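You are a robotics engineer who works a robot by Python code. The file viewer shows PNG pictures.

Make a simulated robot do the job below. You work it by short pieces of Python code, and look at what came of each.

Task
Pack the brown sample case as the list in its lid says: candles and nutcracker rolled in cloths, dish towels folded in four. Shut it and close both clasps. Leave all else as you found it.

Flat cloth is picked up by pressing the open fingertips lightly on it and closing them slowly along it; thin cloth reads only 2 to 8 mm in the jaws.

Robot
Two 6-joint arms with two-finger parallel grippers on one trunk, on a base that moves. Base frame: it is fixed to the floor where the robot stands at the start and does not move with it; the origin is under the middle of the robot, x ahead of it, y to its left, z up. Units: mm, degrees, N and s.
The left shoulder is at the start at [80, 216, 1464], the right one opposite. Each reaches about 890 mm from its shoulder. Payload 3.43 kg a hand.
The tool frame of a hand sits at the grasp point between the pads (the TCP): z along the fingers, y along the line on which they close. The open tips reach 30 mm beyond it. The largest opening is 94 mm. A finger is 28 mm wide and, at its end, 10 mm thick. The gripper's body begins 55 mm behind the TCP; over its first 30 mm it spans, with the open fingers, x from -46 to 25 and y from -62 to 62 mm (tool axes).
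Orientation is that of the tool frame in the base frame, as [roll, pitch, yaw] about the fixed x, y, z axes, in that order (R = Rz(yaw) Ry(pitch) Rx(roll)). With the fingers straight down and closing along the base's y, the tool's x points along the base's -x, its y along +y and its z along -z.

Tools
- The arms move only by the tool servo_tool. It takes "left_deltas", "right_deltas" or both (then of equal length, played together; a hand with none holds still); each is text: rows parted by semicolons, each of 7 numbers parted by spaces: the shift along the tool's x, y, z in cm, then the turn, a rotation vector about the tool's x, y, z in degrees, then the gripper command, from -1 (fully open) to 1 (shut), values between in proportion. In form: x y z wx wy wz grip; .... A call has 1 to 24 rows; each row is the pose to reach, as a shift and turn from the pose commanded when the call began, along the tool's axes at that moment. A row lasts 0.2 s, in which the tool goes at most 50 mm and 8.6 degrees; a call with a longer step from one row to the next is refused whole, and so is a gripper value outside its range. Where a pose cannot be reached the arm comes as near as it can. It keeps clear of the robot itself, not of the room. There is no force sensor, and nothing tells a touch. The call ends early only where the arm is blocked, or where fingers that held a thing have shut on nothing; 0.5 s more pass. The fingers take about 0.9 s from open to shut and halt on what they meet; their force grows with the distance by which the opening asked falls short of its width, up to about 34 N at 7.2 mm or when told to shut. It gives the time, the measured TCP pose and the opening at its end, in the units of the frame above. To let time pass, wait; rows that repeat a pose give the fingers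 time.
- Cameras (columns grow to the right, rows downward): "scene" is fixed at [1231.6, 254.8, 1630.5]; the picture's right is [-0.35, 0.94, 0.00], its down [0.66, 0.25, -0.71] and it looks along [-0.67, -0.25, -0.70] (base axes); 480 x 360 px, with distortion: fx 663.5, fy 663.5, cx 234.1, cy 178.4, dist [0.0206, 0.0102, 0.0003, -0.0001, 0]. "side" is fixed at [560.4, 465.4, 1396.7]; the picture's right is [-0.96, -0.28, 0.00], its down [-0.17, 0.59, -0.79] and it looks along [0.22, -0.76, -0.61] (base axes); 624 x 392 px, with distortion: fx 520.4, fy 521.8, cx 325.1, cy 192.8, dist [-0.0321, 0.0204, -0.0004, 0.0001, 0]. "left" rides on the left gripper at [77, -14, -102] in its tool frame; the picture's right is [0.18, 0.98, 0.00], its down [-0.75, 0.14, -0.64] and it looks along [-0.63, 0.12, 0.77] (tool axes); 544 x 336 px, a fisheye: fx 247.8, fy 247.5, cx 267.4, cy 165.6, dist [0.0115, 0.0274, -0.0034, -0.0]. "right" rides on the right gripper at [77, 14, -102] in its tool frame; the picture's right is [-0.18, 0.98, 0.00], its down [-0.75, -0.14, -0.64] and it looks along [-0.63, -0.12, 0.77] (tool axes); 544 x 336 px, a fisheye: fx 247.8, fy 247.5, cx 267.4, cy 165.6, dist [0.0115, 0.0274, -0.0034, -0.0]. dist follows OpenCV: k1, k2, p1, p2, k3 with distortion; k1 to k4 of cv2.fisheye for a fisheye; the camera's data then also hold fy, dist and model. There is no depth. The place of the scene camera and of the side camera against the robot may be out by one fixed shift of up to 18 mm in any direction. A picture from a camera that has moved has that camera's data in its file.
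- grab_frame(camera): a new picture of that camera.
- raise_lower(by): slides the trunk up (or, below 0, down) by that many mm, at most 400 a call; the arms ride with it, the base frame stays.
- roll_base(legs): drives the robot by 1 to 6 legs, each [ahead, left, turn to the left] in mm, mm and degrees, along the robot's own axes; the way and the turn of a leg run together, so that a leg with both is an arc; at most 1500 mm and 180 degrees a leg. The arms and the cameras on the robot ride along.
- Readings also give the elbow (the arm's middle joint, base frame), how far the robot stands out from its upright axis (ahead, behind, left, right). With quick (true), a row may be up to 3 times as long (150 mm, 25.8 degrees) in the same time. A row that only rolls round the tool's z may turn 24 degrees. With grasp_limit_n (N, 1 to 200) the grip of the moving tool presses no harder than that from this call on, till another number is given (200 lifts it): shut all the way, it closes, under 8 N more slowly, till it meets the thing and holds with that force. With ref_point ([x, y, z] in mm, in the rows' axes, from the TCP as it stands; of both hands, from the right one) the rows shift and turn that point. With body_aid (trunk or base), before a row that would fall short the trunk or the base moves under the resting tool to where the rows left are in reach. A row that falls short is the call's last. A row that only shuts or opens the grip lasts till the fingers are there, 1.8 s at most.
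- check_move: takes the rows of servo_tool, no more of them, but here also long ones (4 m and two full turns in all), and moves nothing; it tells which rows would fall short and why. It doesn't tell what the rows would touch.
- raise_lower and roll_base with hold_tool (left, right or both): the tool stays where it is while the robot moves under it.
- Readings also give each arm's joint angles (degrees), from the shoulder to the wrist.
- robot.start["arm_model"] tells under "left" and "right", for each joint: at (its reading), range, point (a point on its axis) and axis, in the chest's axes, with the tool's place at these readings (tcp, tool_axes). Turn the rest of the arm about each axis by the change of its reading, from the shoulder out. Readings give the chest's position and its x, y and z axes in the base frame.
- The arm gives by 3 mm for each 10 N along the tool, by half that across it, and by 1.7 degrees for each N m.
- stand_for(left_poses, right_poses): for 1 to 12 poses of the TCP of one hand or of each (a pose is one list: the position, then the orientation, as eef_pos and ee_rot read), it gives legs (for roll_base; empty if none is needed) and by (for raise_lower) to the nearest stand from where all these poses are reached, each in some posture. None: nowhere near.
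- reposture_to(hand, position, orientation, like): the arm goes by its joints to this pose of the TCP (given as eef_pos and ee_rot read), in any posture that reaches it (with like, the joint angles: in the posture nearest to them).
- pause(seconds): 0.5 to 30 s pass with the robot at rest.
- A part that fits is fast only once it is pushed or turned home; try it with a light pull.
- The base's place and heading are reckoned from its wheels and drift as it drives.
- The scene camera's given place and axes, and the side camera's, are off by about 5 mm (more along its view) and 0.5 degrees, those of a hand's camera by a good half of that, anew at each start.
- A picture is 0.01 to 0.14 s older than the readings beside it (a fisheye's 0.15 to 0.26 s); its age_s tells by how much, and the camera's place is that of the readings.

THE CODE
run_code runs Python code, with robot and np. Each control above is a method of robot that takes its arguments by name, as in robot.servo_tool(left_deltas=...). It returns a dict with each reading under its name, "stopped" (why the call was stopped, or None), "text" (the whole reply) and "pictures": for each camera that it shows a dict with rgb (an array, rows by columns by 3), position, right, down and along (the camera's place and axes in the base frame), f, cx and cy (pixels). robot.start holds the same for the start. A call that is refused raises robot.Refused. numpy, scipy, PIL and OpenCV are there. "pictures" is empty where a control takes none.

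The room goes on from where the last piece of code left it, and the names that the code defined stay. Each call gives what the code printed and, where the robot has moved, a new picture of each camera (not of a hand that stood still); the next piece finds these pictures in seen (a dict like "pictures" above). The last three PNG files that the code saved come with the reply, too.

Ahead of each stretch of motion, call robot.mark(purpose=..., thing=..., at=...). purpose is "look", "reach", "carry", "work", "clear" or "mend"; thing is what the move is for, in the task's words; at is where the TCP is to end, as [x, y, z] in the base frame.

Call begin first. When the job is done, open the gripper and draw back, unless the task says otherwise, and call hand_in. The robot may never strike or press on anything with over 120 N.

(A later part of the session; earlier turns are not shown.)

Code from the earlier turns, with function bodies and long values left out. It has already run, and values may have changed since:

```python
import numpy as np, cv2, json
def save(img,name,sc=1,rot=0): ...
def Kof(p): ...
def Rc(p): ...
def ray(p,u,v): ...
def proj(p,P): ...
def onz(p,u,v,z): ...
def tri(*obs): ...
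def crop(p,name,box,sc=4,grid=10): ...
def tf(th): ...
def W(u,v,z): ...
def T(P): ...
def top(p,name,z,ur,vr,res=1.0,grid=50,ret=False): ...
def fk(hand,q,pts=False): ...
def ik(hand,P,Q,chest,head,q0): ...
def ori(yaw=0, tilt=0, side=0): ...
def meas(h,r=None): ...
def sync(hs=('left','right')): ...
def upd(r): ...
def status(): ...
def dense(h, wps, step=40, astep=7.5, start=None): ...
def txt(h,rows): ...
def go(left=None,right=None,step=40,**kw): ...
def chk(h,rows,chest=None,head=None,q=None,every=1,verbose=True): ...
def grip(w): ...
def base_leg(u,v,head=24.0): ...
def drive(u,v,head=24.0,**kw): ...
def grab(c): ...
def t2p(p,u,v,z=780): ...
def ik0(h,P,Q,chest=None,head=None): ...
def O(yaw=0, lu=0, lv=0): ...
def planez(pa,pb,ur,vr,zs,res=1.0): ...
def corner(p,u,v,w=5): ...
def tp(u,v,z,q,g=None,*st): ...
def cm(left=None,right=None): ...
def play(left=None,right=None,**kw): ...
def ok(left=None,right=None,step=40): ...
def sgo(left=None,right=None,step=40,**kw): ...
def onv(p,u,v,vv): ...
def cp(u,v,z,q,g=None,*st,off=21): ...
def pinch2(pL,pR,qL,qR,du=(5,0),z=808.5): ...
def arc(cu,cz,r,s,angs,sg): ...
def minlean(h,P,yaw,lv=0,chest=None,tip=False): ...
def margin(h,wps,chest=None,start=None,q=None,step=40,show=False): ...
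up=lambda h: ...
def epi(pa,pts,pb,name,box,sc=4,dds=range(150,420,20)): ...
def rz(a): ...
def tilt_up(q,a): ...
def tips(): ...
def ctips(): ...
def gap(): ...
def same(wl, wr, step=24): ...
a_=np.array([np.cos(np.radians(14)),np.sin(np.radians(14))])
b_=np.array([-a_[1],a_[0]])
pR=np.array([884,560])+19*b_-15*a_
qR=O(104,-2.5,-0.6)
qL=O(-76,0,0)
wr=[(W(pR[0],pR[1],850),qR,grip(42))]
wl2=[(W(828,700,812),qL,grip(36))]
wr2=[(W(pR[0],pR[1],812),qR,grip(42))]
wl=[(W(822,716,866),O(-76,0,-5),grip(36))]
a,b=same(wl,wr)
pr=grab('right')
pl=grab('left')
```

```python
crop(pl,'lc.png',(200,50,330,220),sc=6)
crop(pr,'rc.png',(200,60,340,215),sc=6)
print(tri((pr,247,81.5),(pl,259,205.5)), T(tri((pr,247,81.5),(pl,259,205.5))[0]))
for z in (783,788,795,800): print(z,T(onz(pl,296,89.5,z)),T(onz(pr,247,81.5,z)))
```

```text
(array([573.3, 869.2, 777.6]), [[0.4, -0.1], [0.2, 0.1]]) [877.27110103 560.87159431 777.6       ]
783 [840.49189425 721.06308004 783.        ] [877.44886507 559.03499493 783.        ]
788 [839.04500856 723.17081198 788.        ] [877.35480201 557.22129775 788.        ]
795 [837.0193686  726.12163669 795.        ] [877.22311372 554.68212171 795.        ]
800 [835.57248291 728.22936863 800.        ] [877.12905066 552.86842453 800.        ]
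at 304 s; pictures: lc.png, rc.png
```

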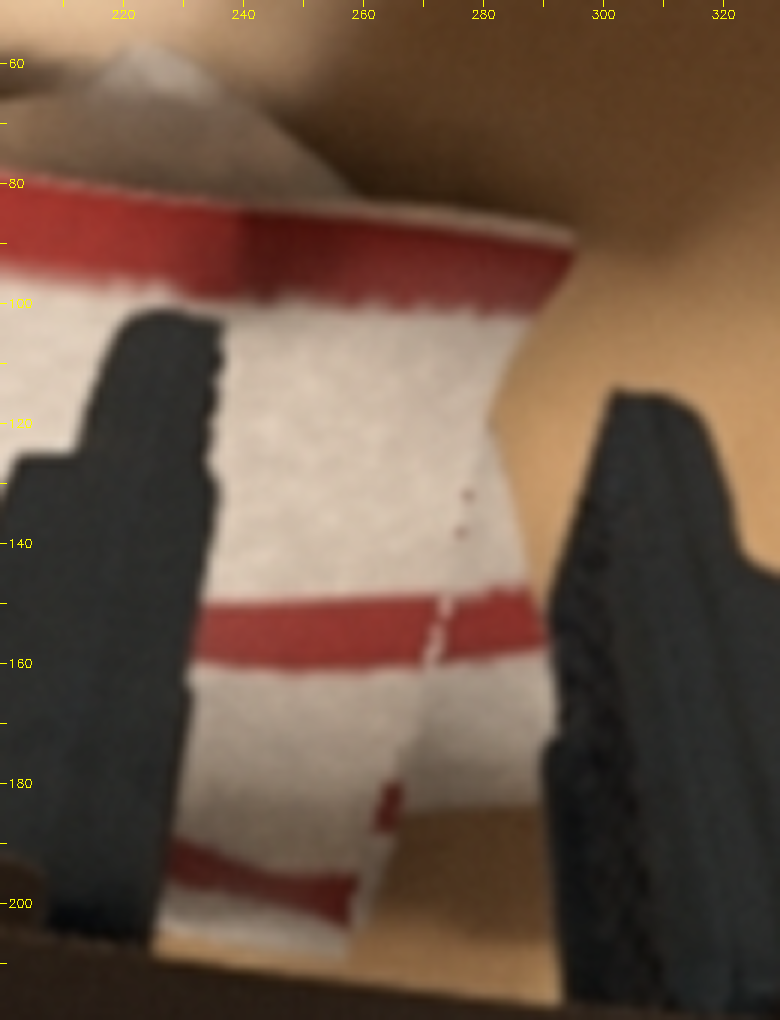

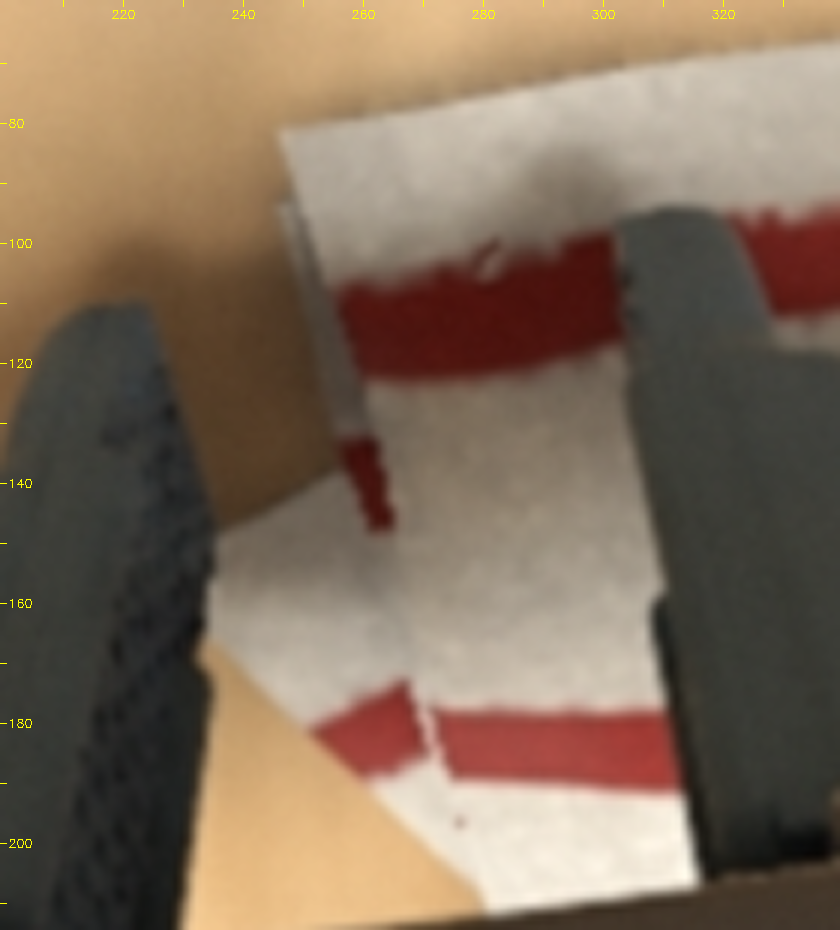

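```python
A_=np.array([877.8,558.5])
pR=A_+19*b_-13*a_; pL=np.array([838,724])-25*a_-14*b_
qR=O(104,-1.5,-0.4); qL=O(-76,0,0)
robot.mark(purpose='reach',thing='white dish towel',at=W(pR[0],pR[1],809).tolist())
wr=[(W(*pR,818),qR,grip(38),-3),(W(*pR,809),qR,None,-2),(None,None,None,-1)]
wl=[(W(*pL,818),qL,grip(32),-3),(W(*pL,809),qL,None,-2),(None,None,None,-1)]
sgo(wl,wr); status()
pr=grab('right'); pl=grab('left')
save(np.vstack([pl['rgb'],pr['rgb']]),'lr.png',2)
```

```text
left T [816.9 704.4 813.5] cmd [817.1 704.4 809. ] rot err 0.4 w 32.5 q [-19.6, 14.7, 0.0, 73.2, 0.1, -87.6, -55.8]
right T [860.5 573.5 812. ] cmd [860.6 573.8 809. ] rot err 0.2 w 39.1 q [-18.0, 24.3, 0.0, 58.4, 0.2, -84.3, -86.6]
base T [318.1 646.1] head 22.9 chest z 1407.4 t 305.1 stopped None
at 305 s; pictures: scene, right, left, side, lr.png
```

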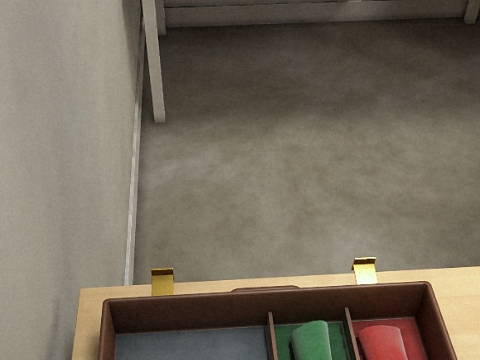

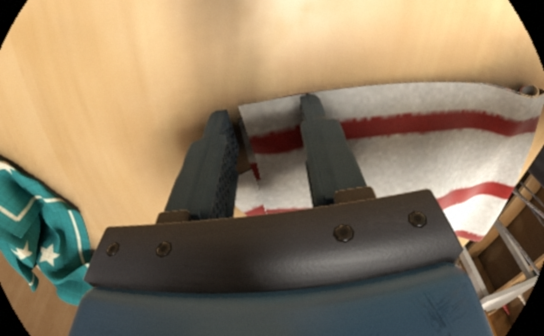

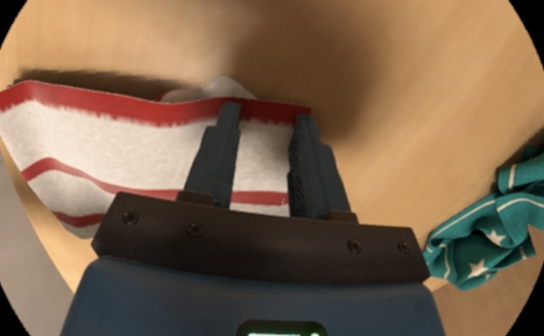

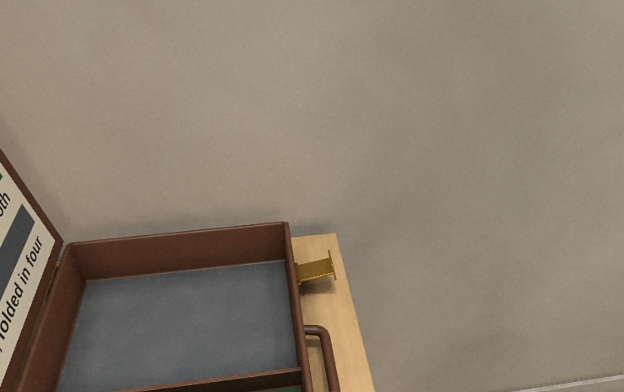

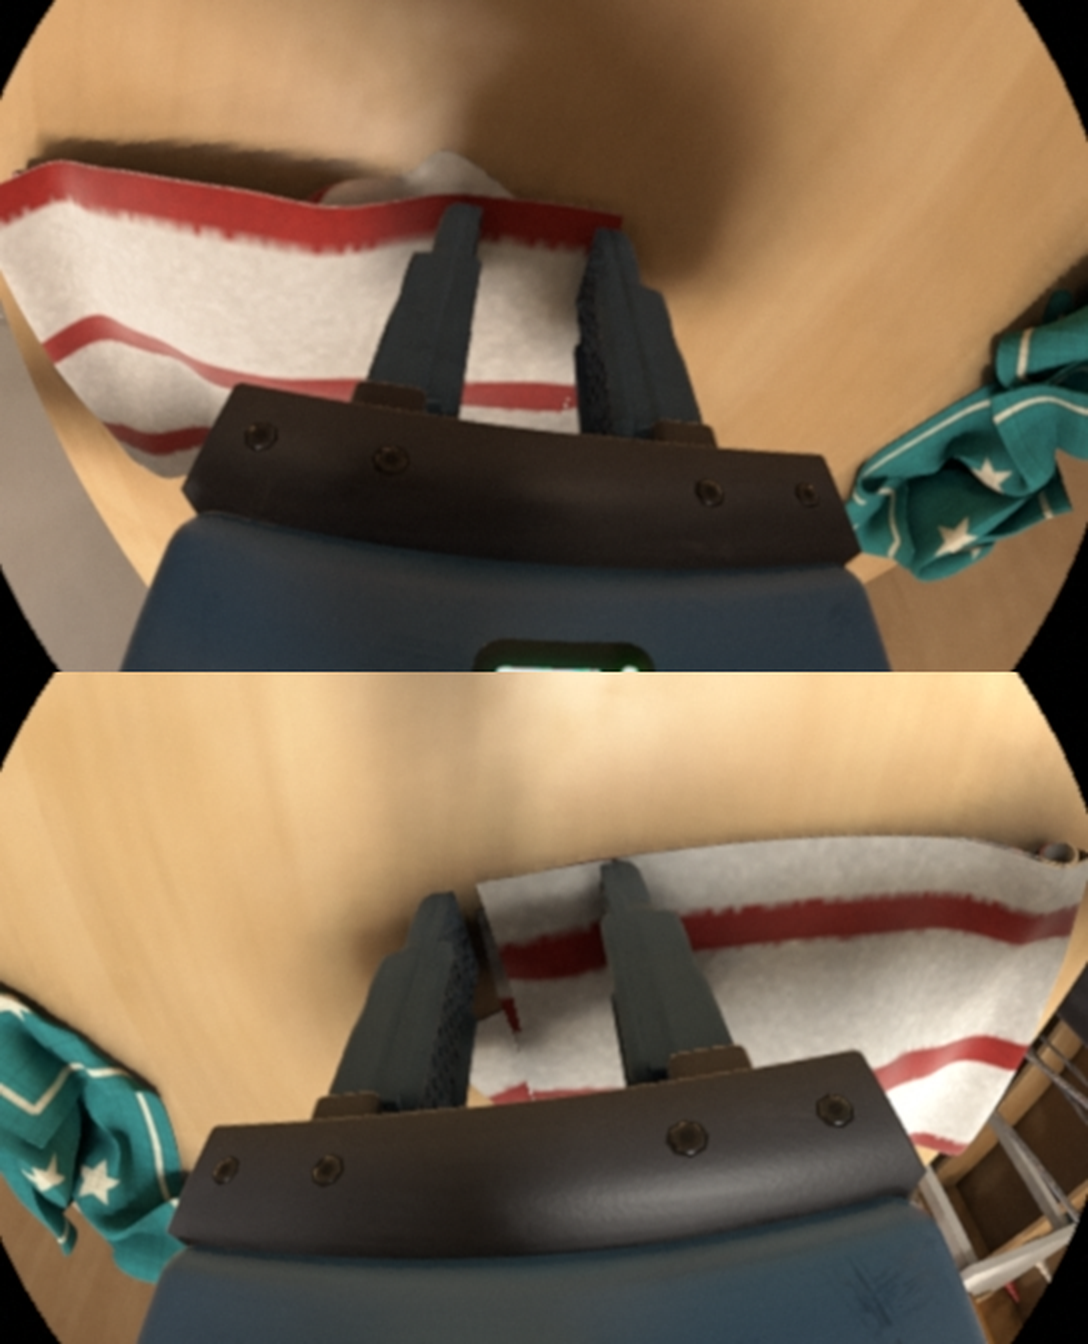

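```python
robot.mark(purpose='reach',thing='white dish towel',at=W(*(pR-17*a_),809).tolist())
wr=[(W(*(pR-1*a_),809),qR,grip(33),-1),(W(*(pR-17*a_),808.7),qR,1,-6),(None,None,1,-2)]
wl=[(W(*pL,810),qL,grip(28),-1),(W(*(pL-4*a_),810),qL,1,-6),(None,None,1,-2)]
sgo(wl,wr,grasp_limit_n=200); status()
robot.mark(purpose='carry',thing='white dish towel',at=W(*(pR-25*a_),870).tolist())
sgo([(W(*(pL-10*a_),864),qL,1,-3)],[(W(*(pR-23*a_),870),O(104),1,-3)]); status()
pr=grab('right'); pl=grab('left')
save(np.vstack([pl['rgb'],pr['rgb']]),'lr.png',2)
```

```text
left T [815.  703.  813.6] cmd [813.2 703.4 810. ] rot err 0.5 w 3.1 q [-19.8, 14.1, 0.0, 74.2, 0.2, -87.8, -55.3]
right T [845.4 570.8 812.4] cmd [844.1 569.7 808.7] rot err 0.4 w 4.6 q [-18.3, 20.8, 0.0, 64.3, 0.1, -86.3, -86.4]
base T [318.2 646. ] head 22.9 chest z 1407.0 t 307.1 stopped None
Traceback (most recent call last):
  File "code110", line 6, in <module>
    sgo([(W(*(pL-10*a_),864),qL,1,-3)],[(W(*(pR-23*a_),870),O(104),1,-3)]); status()
    ~~~^^^^^^^^^^^^^^^^^^^^^^^^^^^^^^^^^^^^^^^^^^^^^^^^^^^^^^^^^^^^^^^^^^^
  File "code30", line 26, in sgo
    return go(left,right,step,**kw)
  File "code5", line 74, in go
    return play(dense('left',left,step) if left else None,dense('right',right,step) if right else None,**kw)
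  File "code30", line 13, in play
    raise RuntimeError('STOPPED %s | %s'%(r['stopped'],[l for l in r['text'].split('\n') if 'reach' in l or 'block' in l or 'stop' in l]))
RuntimeError: STOPPED stopped in row 3 (left hand): the held thing left the tool; the commanded pose is now the measured one | ['stopped in row 3 (left hand): the held thing left the tool; the commanded pose is now the measured one']
at 308 s; pictures: scene, right, left, side
```

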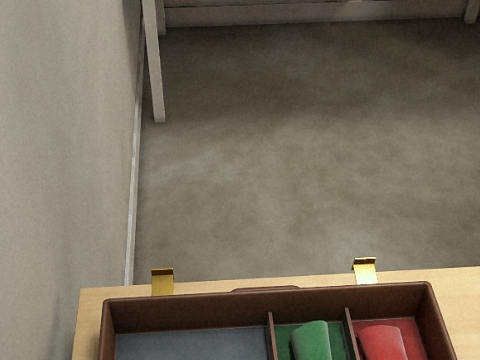

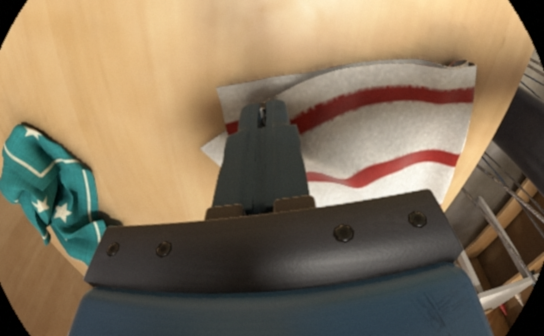

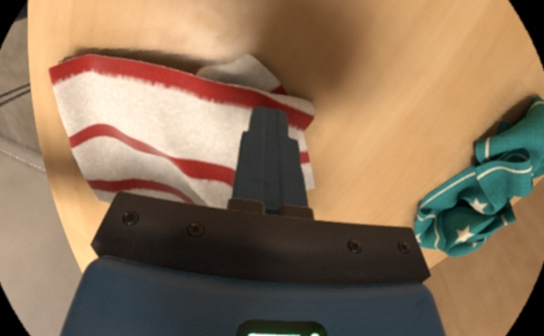

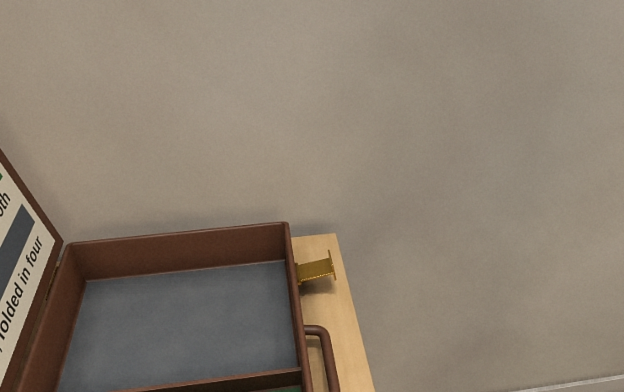

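```python
status()
pr=grab('right'); pl=grab('left')
crop(pr,'rc.png',(180,50,380,220),sc=6)
crop(pl,'lc.png',(170,40,340,220),sc=6)
top(pr,'rt.png',784,(600,960),(460,760),res=0.4)
```

```text
left T [807.2 702.4 863.6] cmd [807.2 702.4 863.6] rot err 0.0 w 0.0 q [-20.3, 12.4, 0.0, 85.7, 0.2, -97.9, -54.8]
right T [838.  567.6 869.4] cmd [838.  567.6 869.4] rot err 0.0 w 2.2 q [-18.4, 17.4, 0.0, 79.7, -0.2, -97.2, -86.3]
base T [318.1 646.1] head 22.9 chest z 1406.9 t 308.2 stopped stopped in row 3 (left hand): the held thing left the tool; the commanded pose is now the measured one
at 308 s; pictures: rc.png, lc.png, rt.png
```

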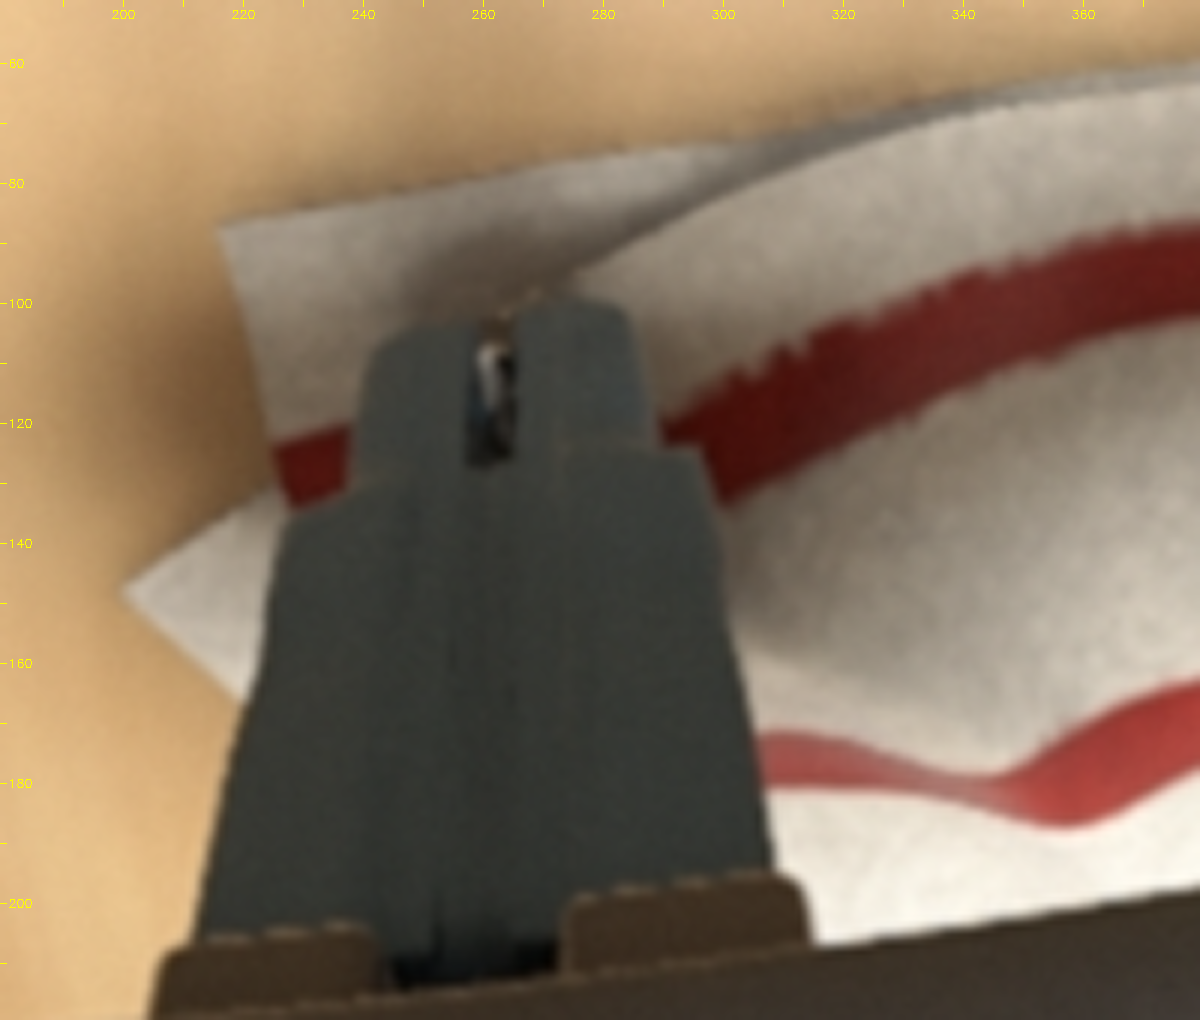

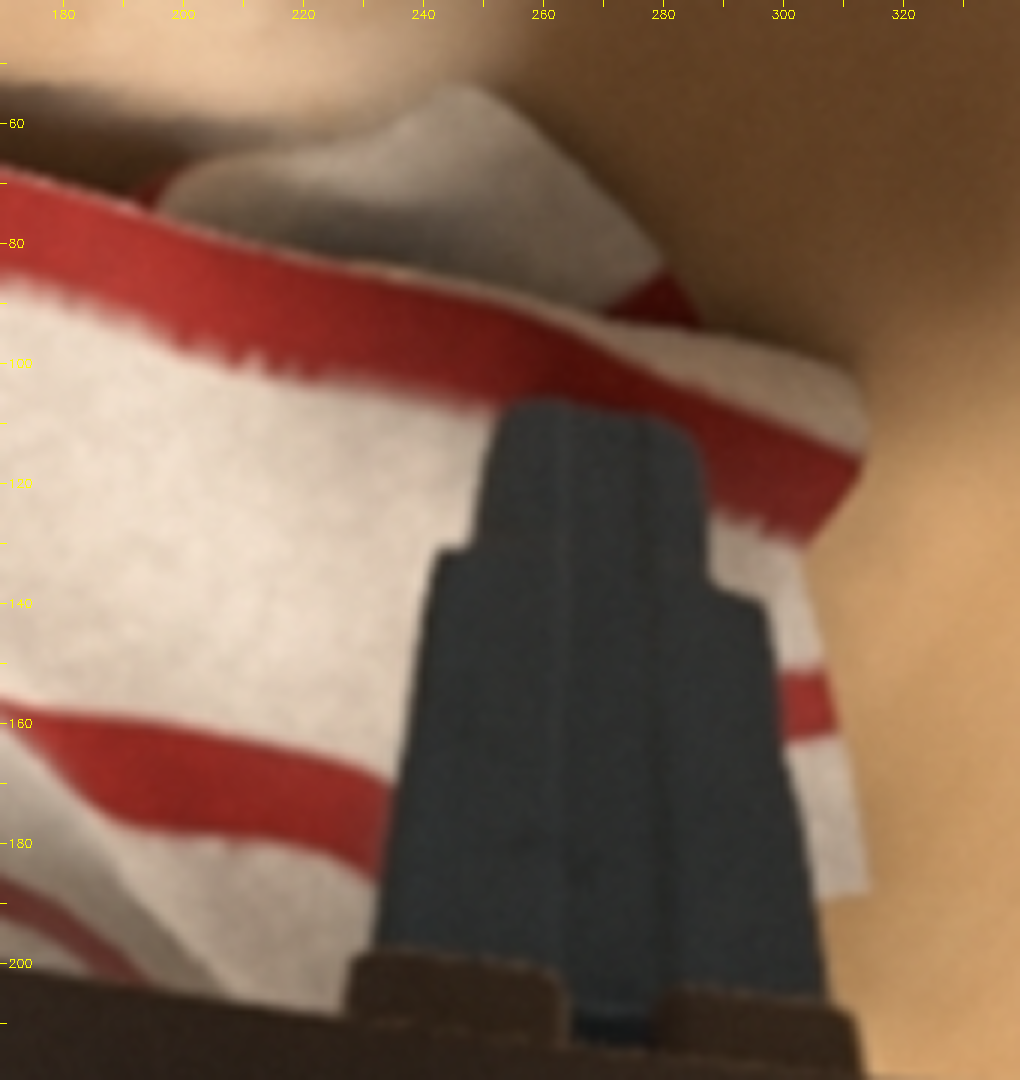

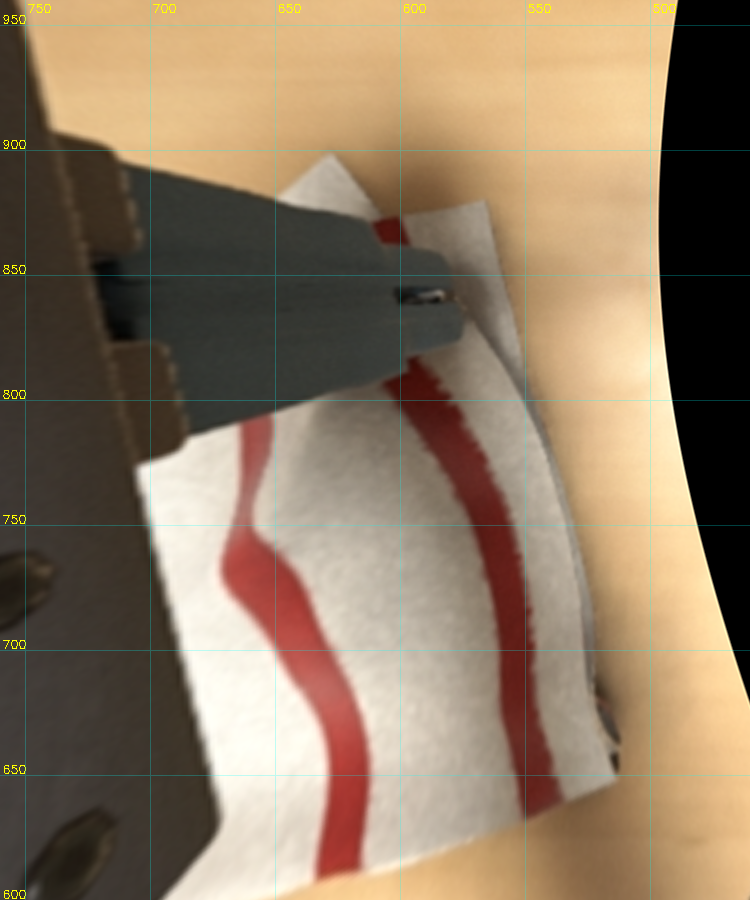

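```python
B_=np.array([879.,565.])
qR=O(104,-2.2,-0.6)
pin=B_+16*b_-57*a_        # inner pad face
c0=pin+1*a_; c1=pin+23*a_
robot.mark(purpose='mend',thing='white dish towel',at=W(*c1,809).tolist())
wr=[(W(*c0,830),qR,1,-2),(W(*c0,816),qR,1,-2),(W(*c0,816),qR,grip(8),-1),(W(*c1,816),qR,grip(46),-5),(None,None,None,-1)]
wl=[(W(812,712,866),O(-76,0,-3),grip(40),-4)]
sgo(wl,wr); status()
pr=grab('right'); pl=grab('left')
crop(pr,'rc.png',(180,50,380,220),sc=5)
top(pl,'lt.png',788,(720,940),(560,820),res=0.35)
crop(pl,'lc.png',(170,40,340,220),sc=5)
```

```text
left T [811.9 711.9 866. ] cmd [812. 712. 866.] rot err 0.5 w 40.0 q [-17.8, 12.2, 0.0, 86.3, 2.6, -97.7, -57.0]
right T [842.1 572.5 815.4] cmd [842.1 572.3 816. ] rot err 0.2 w 45.8 q [-18.7, 20.6, 0.0, 65.2, 0.2, -87.9, -86.1]
base T [318.2 646. ] head 22.9 chest z 1407.0 t 311.7 stopped None
at 312 s; pictures: scene, right, left, side, rc.png, lt.png, lc.png
```

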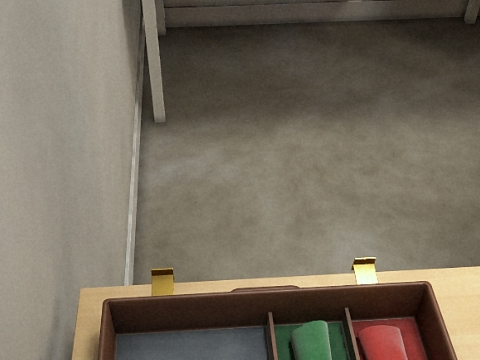

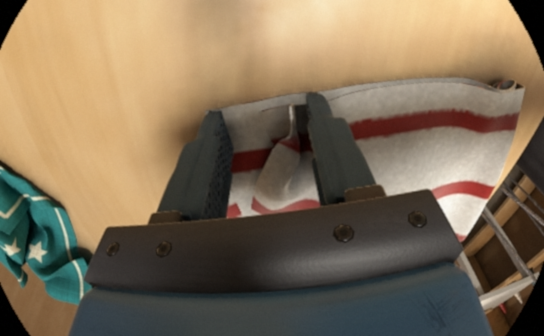

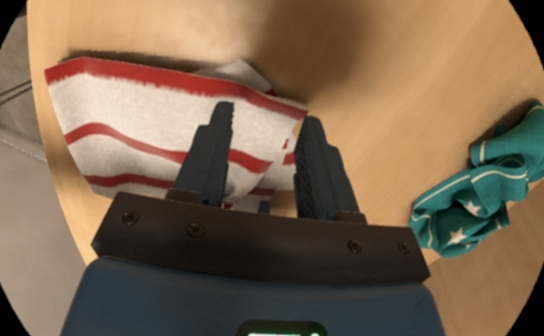

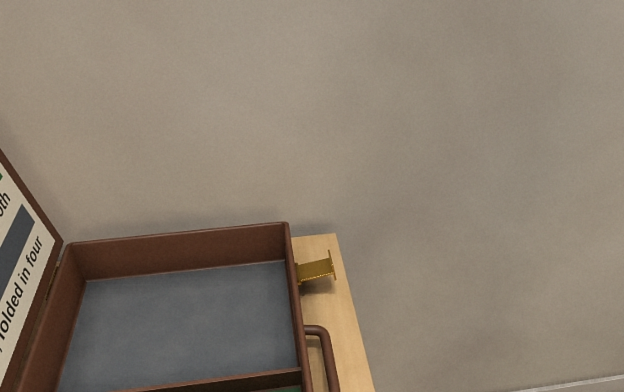

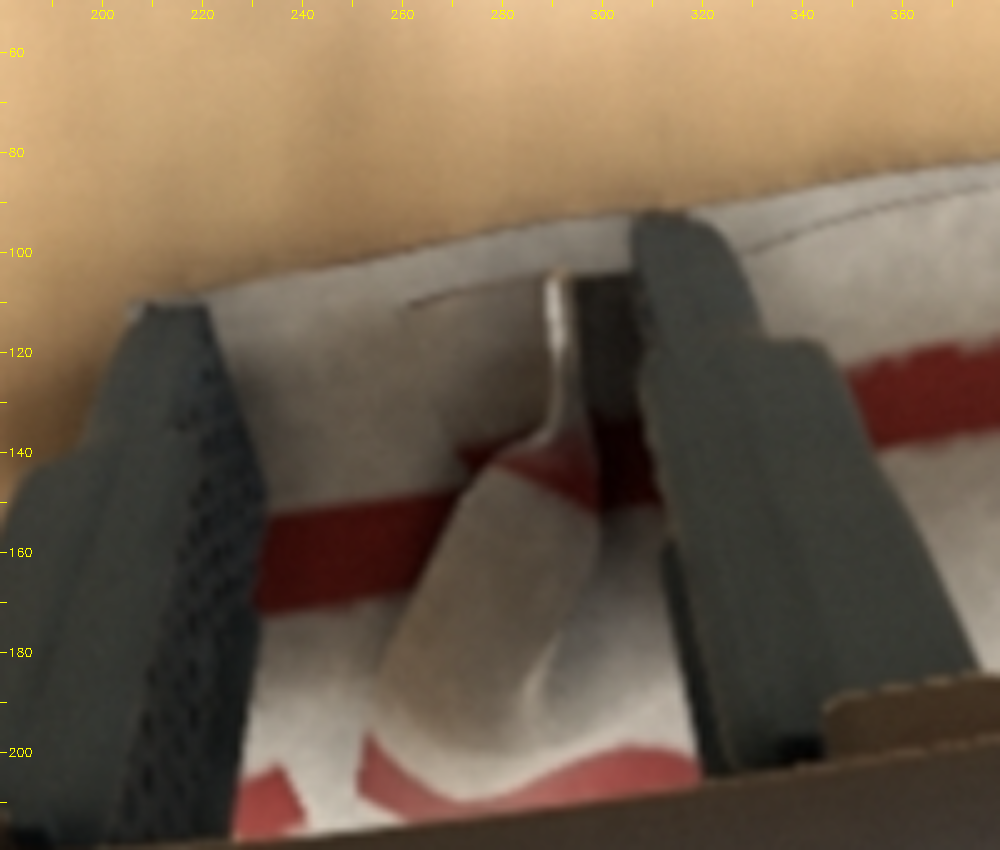

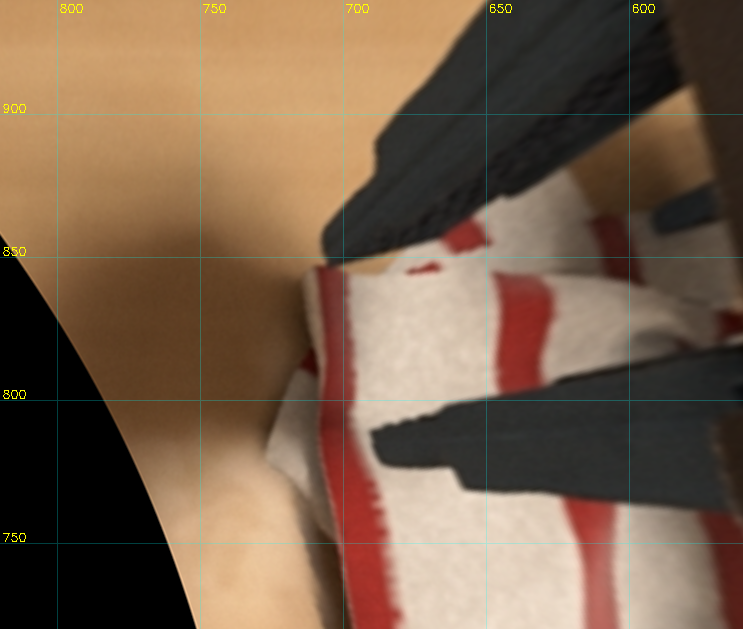

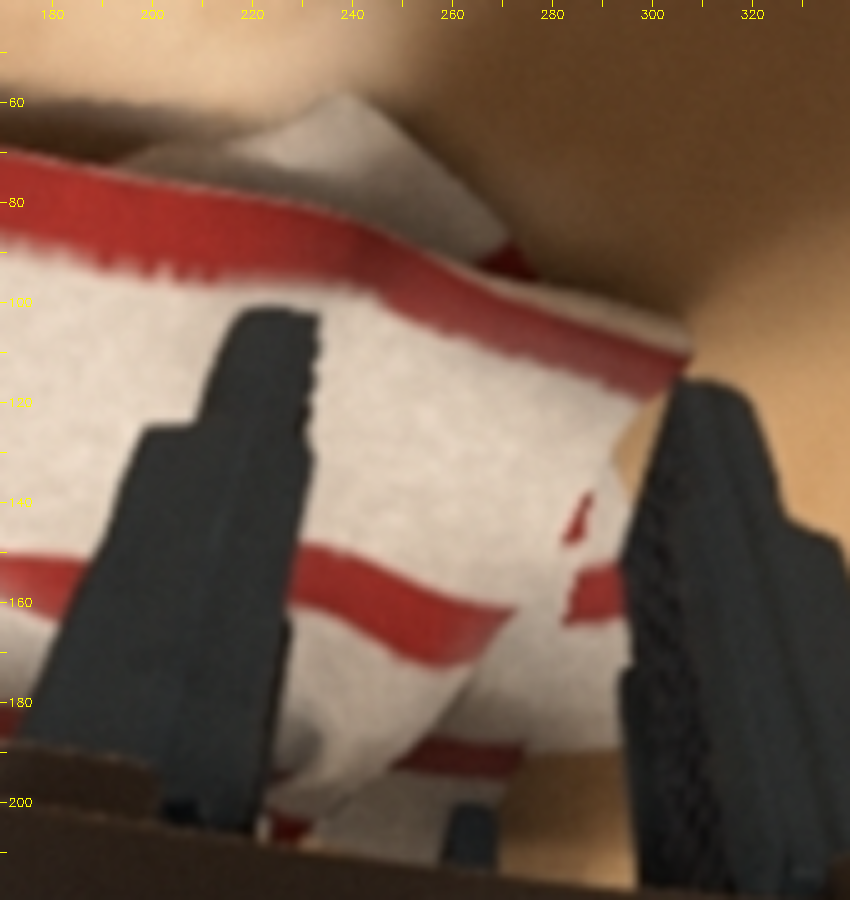

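```python
robot.mark(purpose='reach',thing='white dish towel',at=W(*(c1-8*a_),809).tolist())
qL=O(-80,-3,-0.5); pL=np.array([814.,696.]); aL=np.array([np.cos(np.radians(10)),np.sin(np.radians(10))])
sgo([(W(*pL,820),qL,grip(36),-3),(W(*pL,810.5),qL,None,-2),(None,None,None,-1),(W(*(pL-4*aL),809.5),O(-80,-3,-0.5),1,-7),(None,None,1,-2)],
    [(None,None,None,-3),(W(*c1,809.5),qR,None,-2),(None,None,None,-1),(W(*(c1-8*a_),808.8),qR,1,-7),(None,None,1,-2)],grasp_limit_n=200); status()
pr=grab('right'); pl=grab('left')
crop(pr,'rc.png',(180,50,380,220),sc=5)
crop(pl,'lc.png',(170,40,340,220),sc=5)
```

```text
left T [811.2 695.3 814.4] cmd [810.1 695.3 809.5] rot err 0.4 w 6.1 q [-20.4, 15.8, 0.0, 71.9, 1.4, -90.0, -58.9]
right T [836.3 571.3 812.8] cmd [834.4 570.4 808.8] rot err 0.7 w 3.8 q [-18.6, 19.5, 0.0, 66.2, 0.4, -87.5, -86.2]
base T [318.2 646.1] head 22.9 chest z 1407.0 t 314.7 stopped None
at 315 s; pictures: scene, right, left, side, rc.png, lc.png
```

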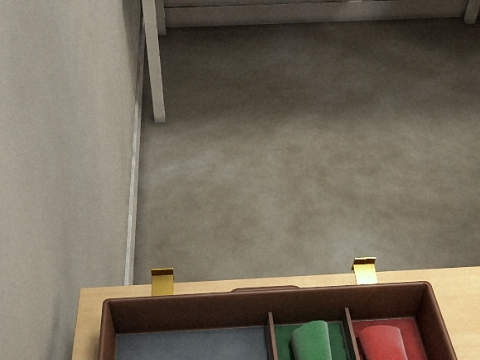

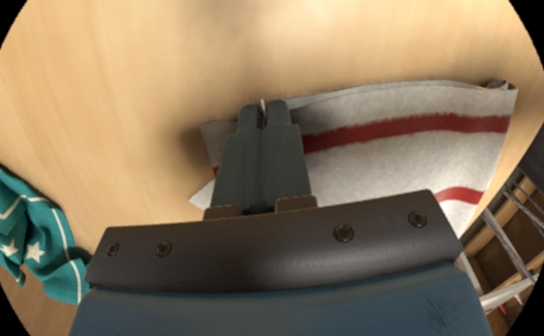

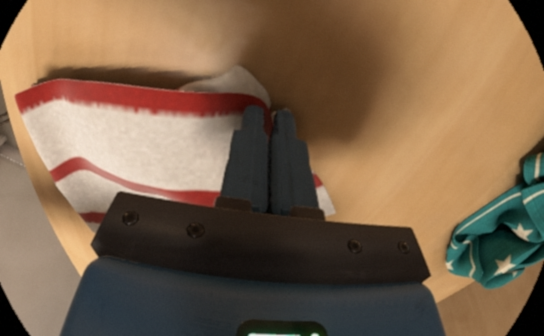

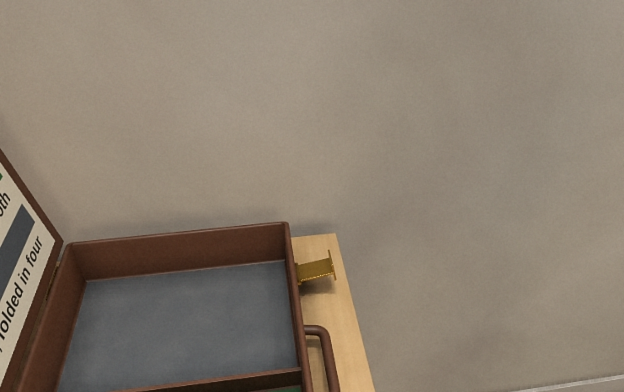

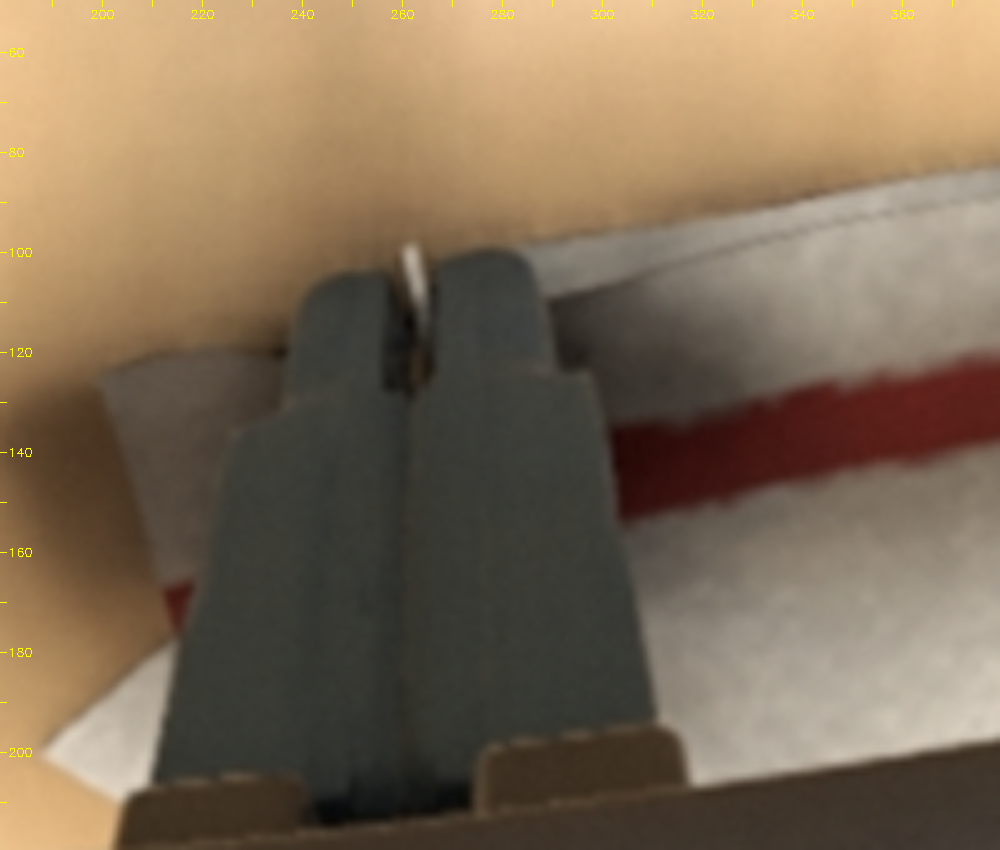

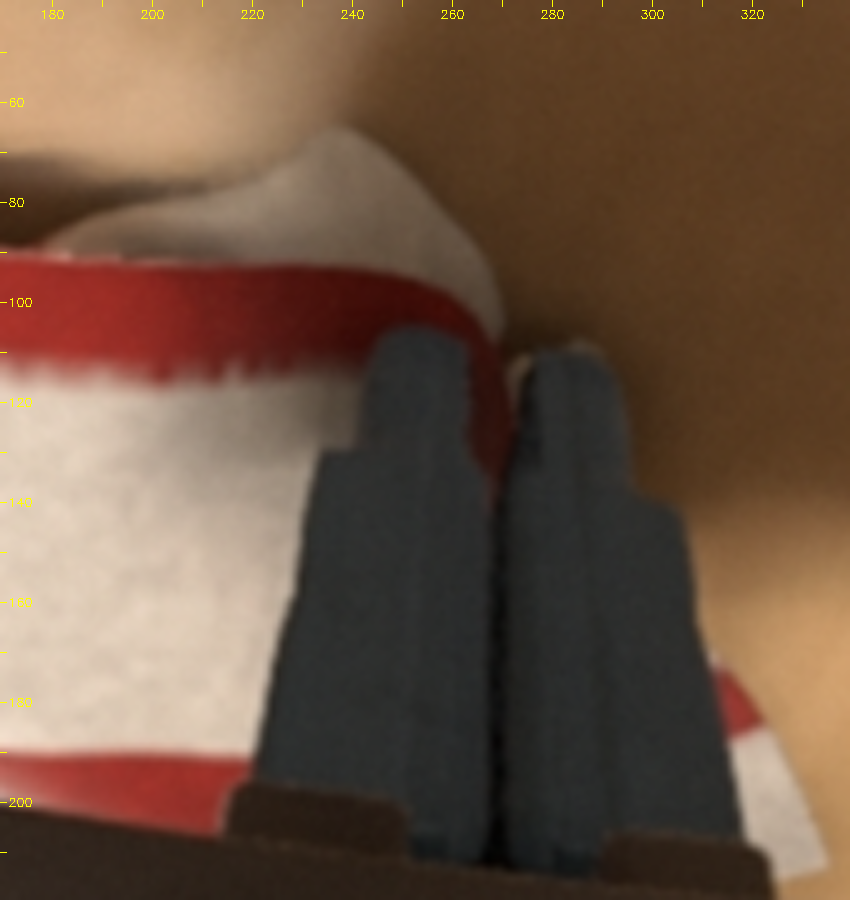

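```python
for px in [(200,124),(212,167),(237,120),(285,99),(188,200)]: print(px,T(onz(pr,*px,783)))
top(pr,'rt.png',783,(780,920),(520,660),res=0.2,grid=20)
```

```text
(200, 124) [877.57381453 571.44253533 783.        ]
(212, 167) [872.51311134 606.23180338 783.        ]
(237, 120) [854.37820272 568.17582517 783.        ]
(285, 99) [826.60664095 552.93073383 783.        ]
(188, 200) [895.684682   642.09842851 783.        ]
at 315 s; pictures: rt.png
```

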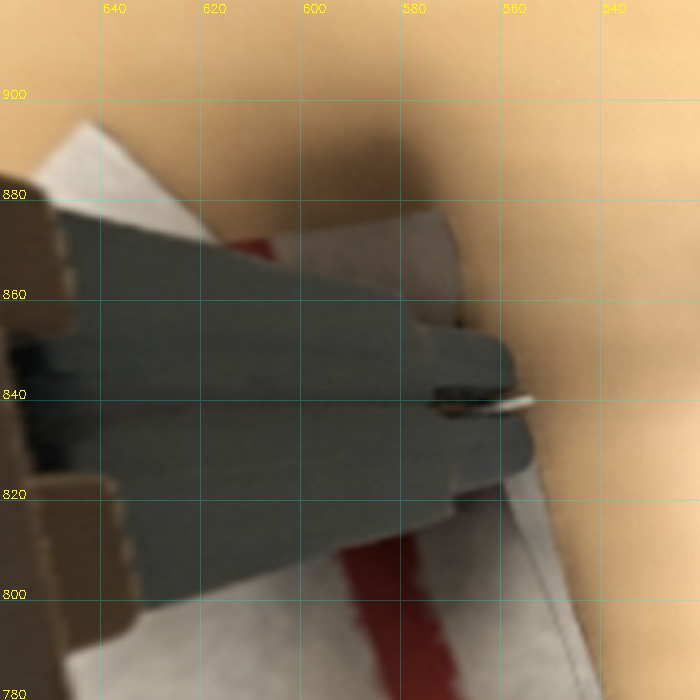

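```python
robot.mark(purpose='carry',thing='white dish towel',at=W(826,568,875).tolist())
sgo([(W(802,694,875),O(-80),1,-4)],[(W(826,568,875),O(104),1,-4)]); status()
pr=grab('right'); pl=grab('left')
save(np.vstack([pl['rgb'],pr['rgb']]),'lr.png',2)
```

```text
left T [801.4 694.3 875.3] cmd [802. 694. 875.] rot err 0.2 w 3.6 q [-21.6, 12.1, 0.0, 88.1, 0.1, -100.0, -57.6]
right T [825.3 568.3 875.4] cmd [826. 568. 875.] rot err 0.2 w 3.8 q [-18.9, 15.6, 0.0, 83.4, 0.0, -99.1, -85.9]
base T [318.2 646. ] head 22.9 chest z 1406.9 t 316.2 stopped None
at 316 s; pictures: scene, right, left, side, lr.png
```

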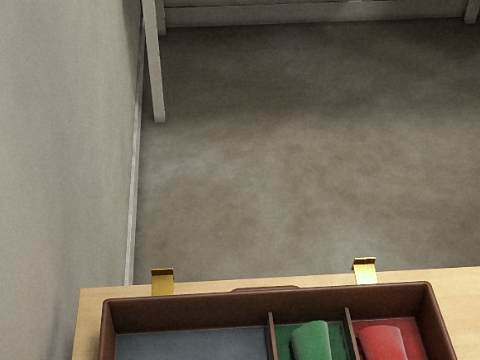

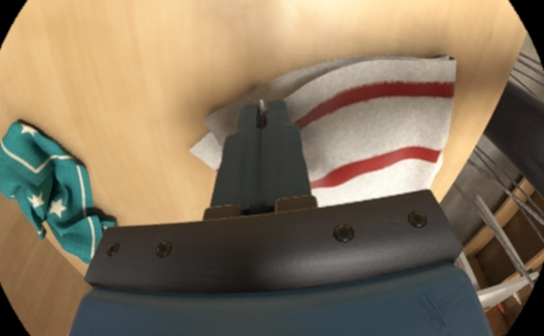

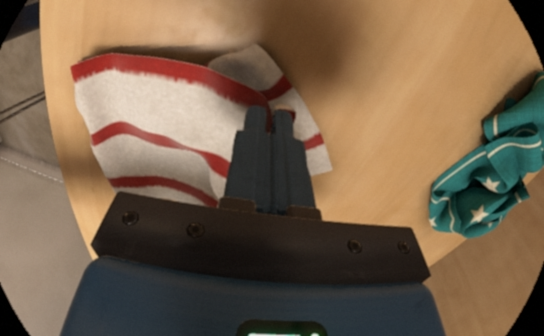

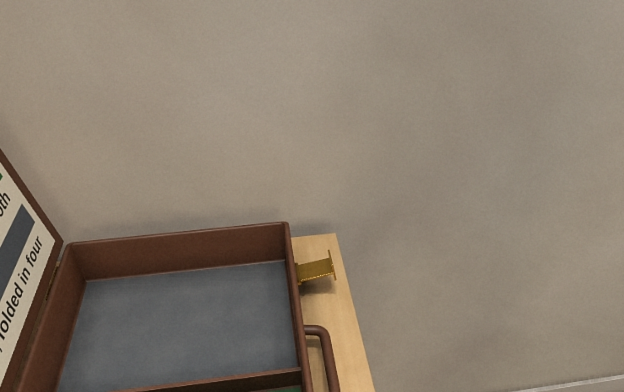

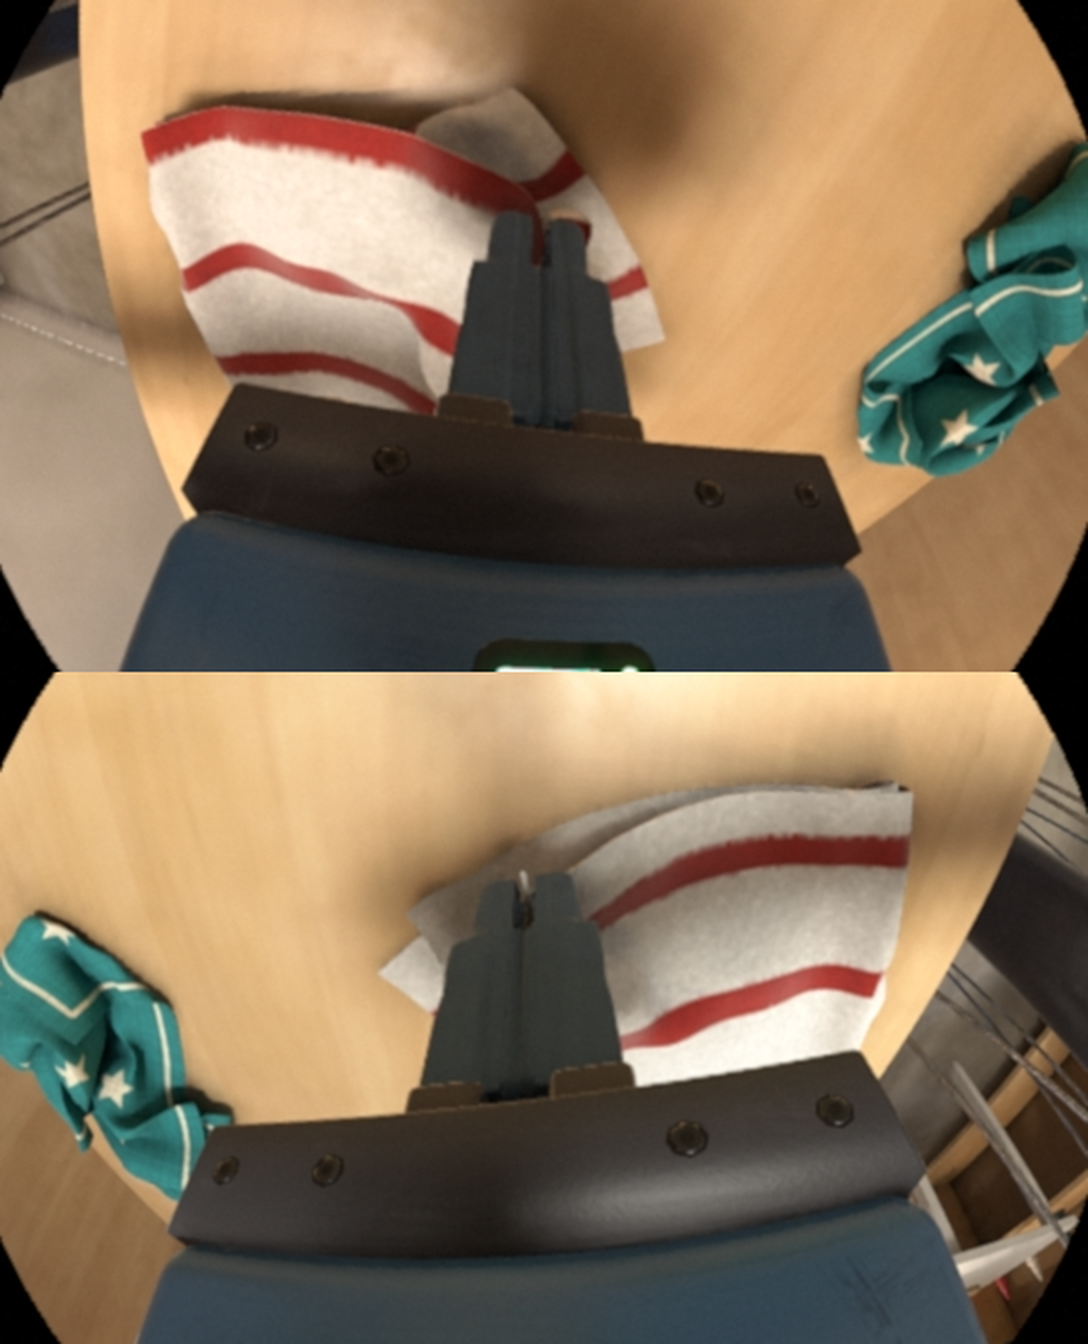

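```python
for z in (783,800,820,840,860): print(z,T(onz(pr,204,120,z)))
print(T(onz(pr,190,150,783)))
crop(pr,'rc.png',(180,50,380,220),sc=6)
crop(pl,'lc.png',(170,40,340,220),sc=5)
```

```text
783 [881.2471519  601.94621518 783.        ]
800 [876.88381799 592.19459308 800.        ]
820 [871.75048399 580.72209648 820.        ]
840 [866.61714999 569.24959988 840.        ]
860 [861.48381599 557.77710328 860.        ]
[898.86328233 636.77193579 783.        ]
at 316 s; pictures: rc.png, lc.png
```

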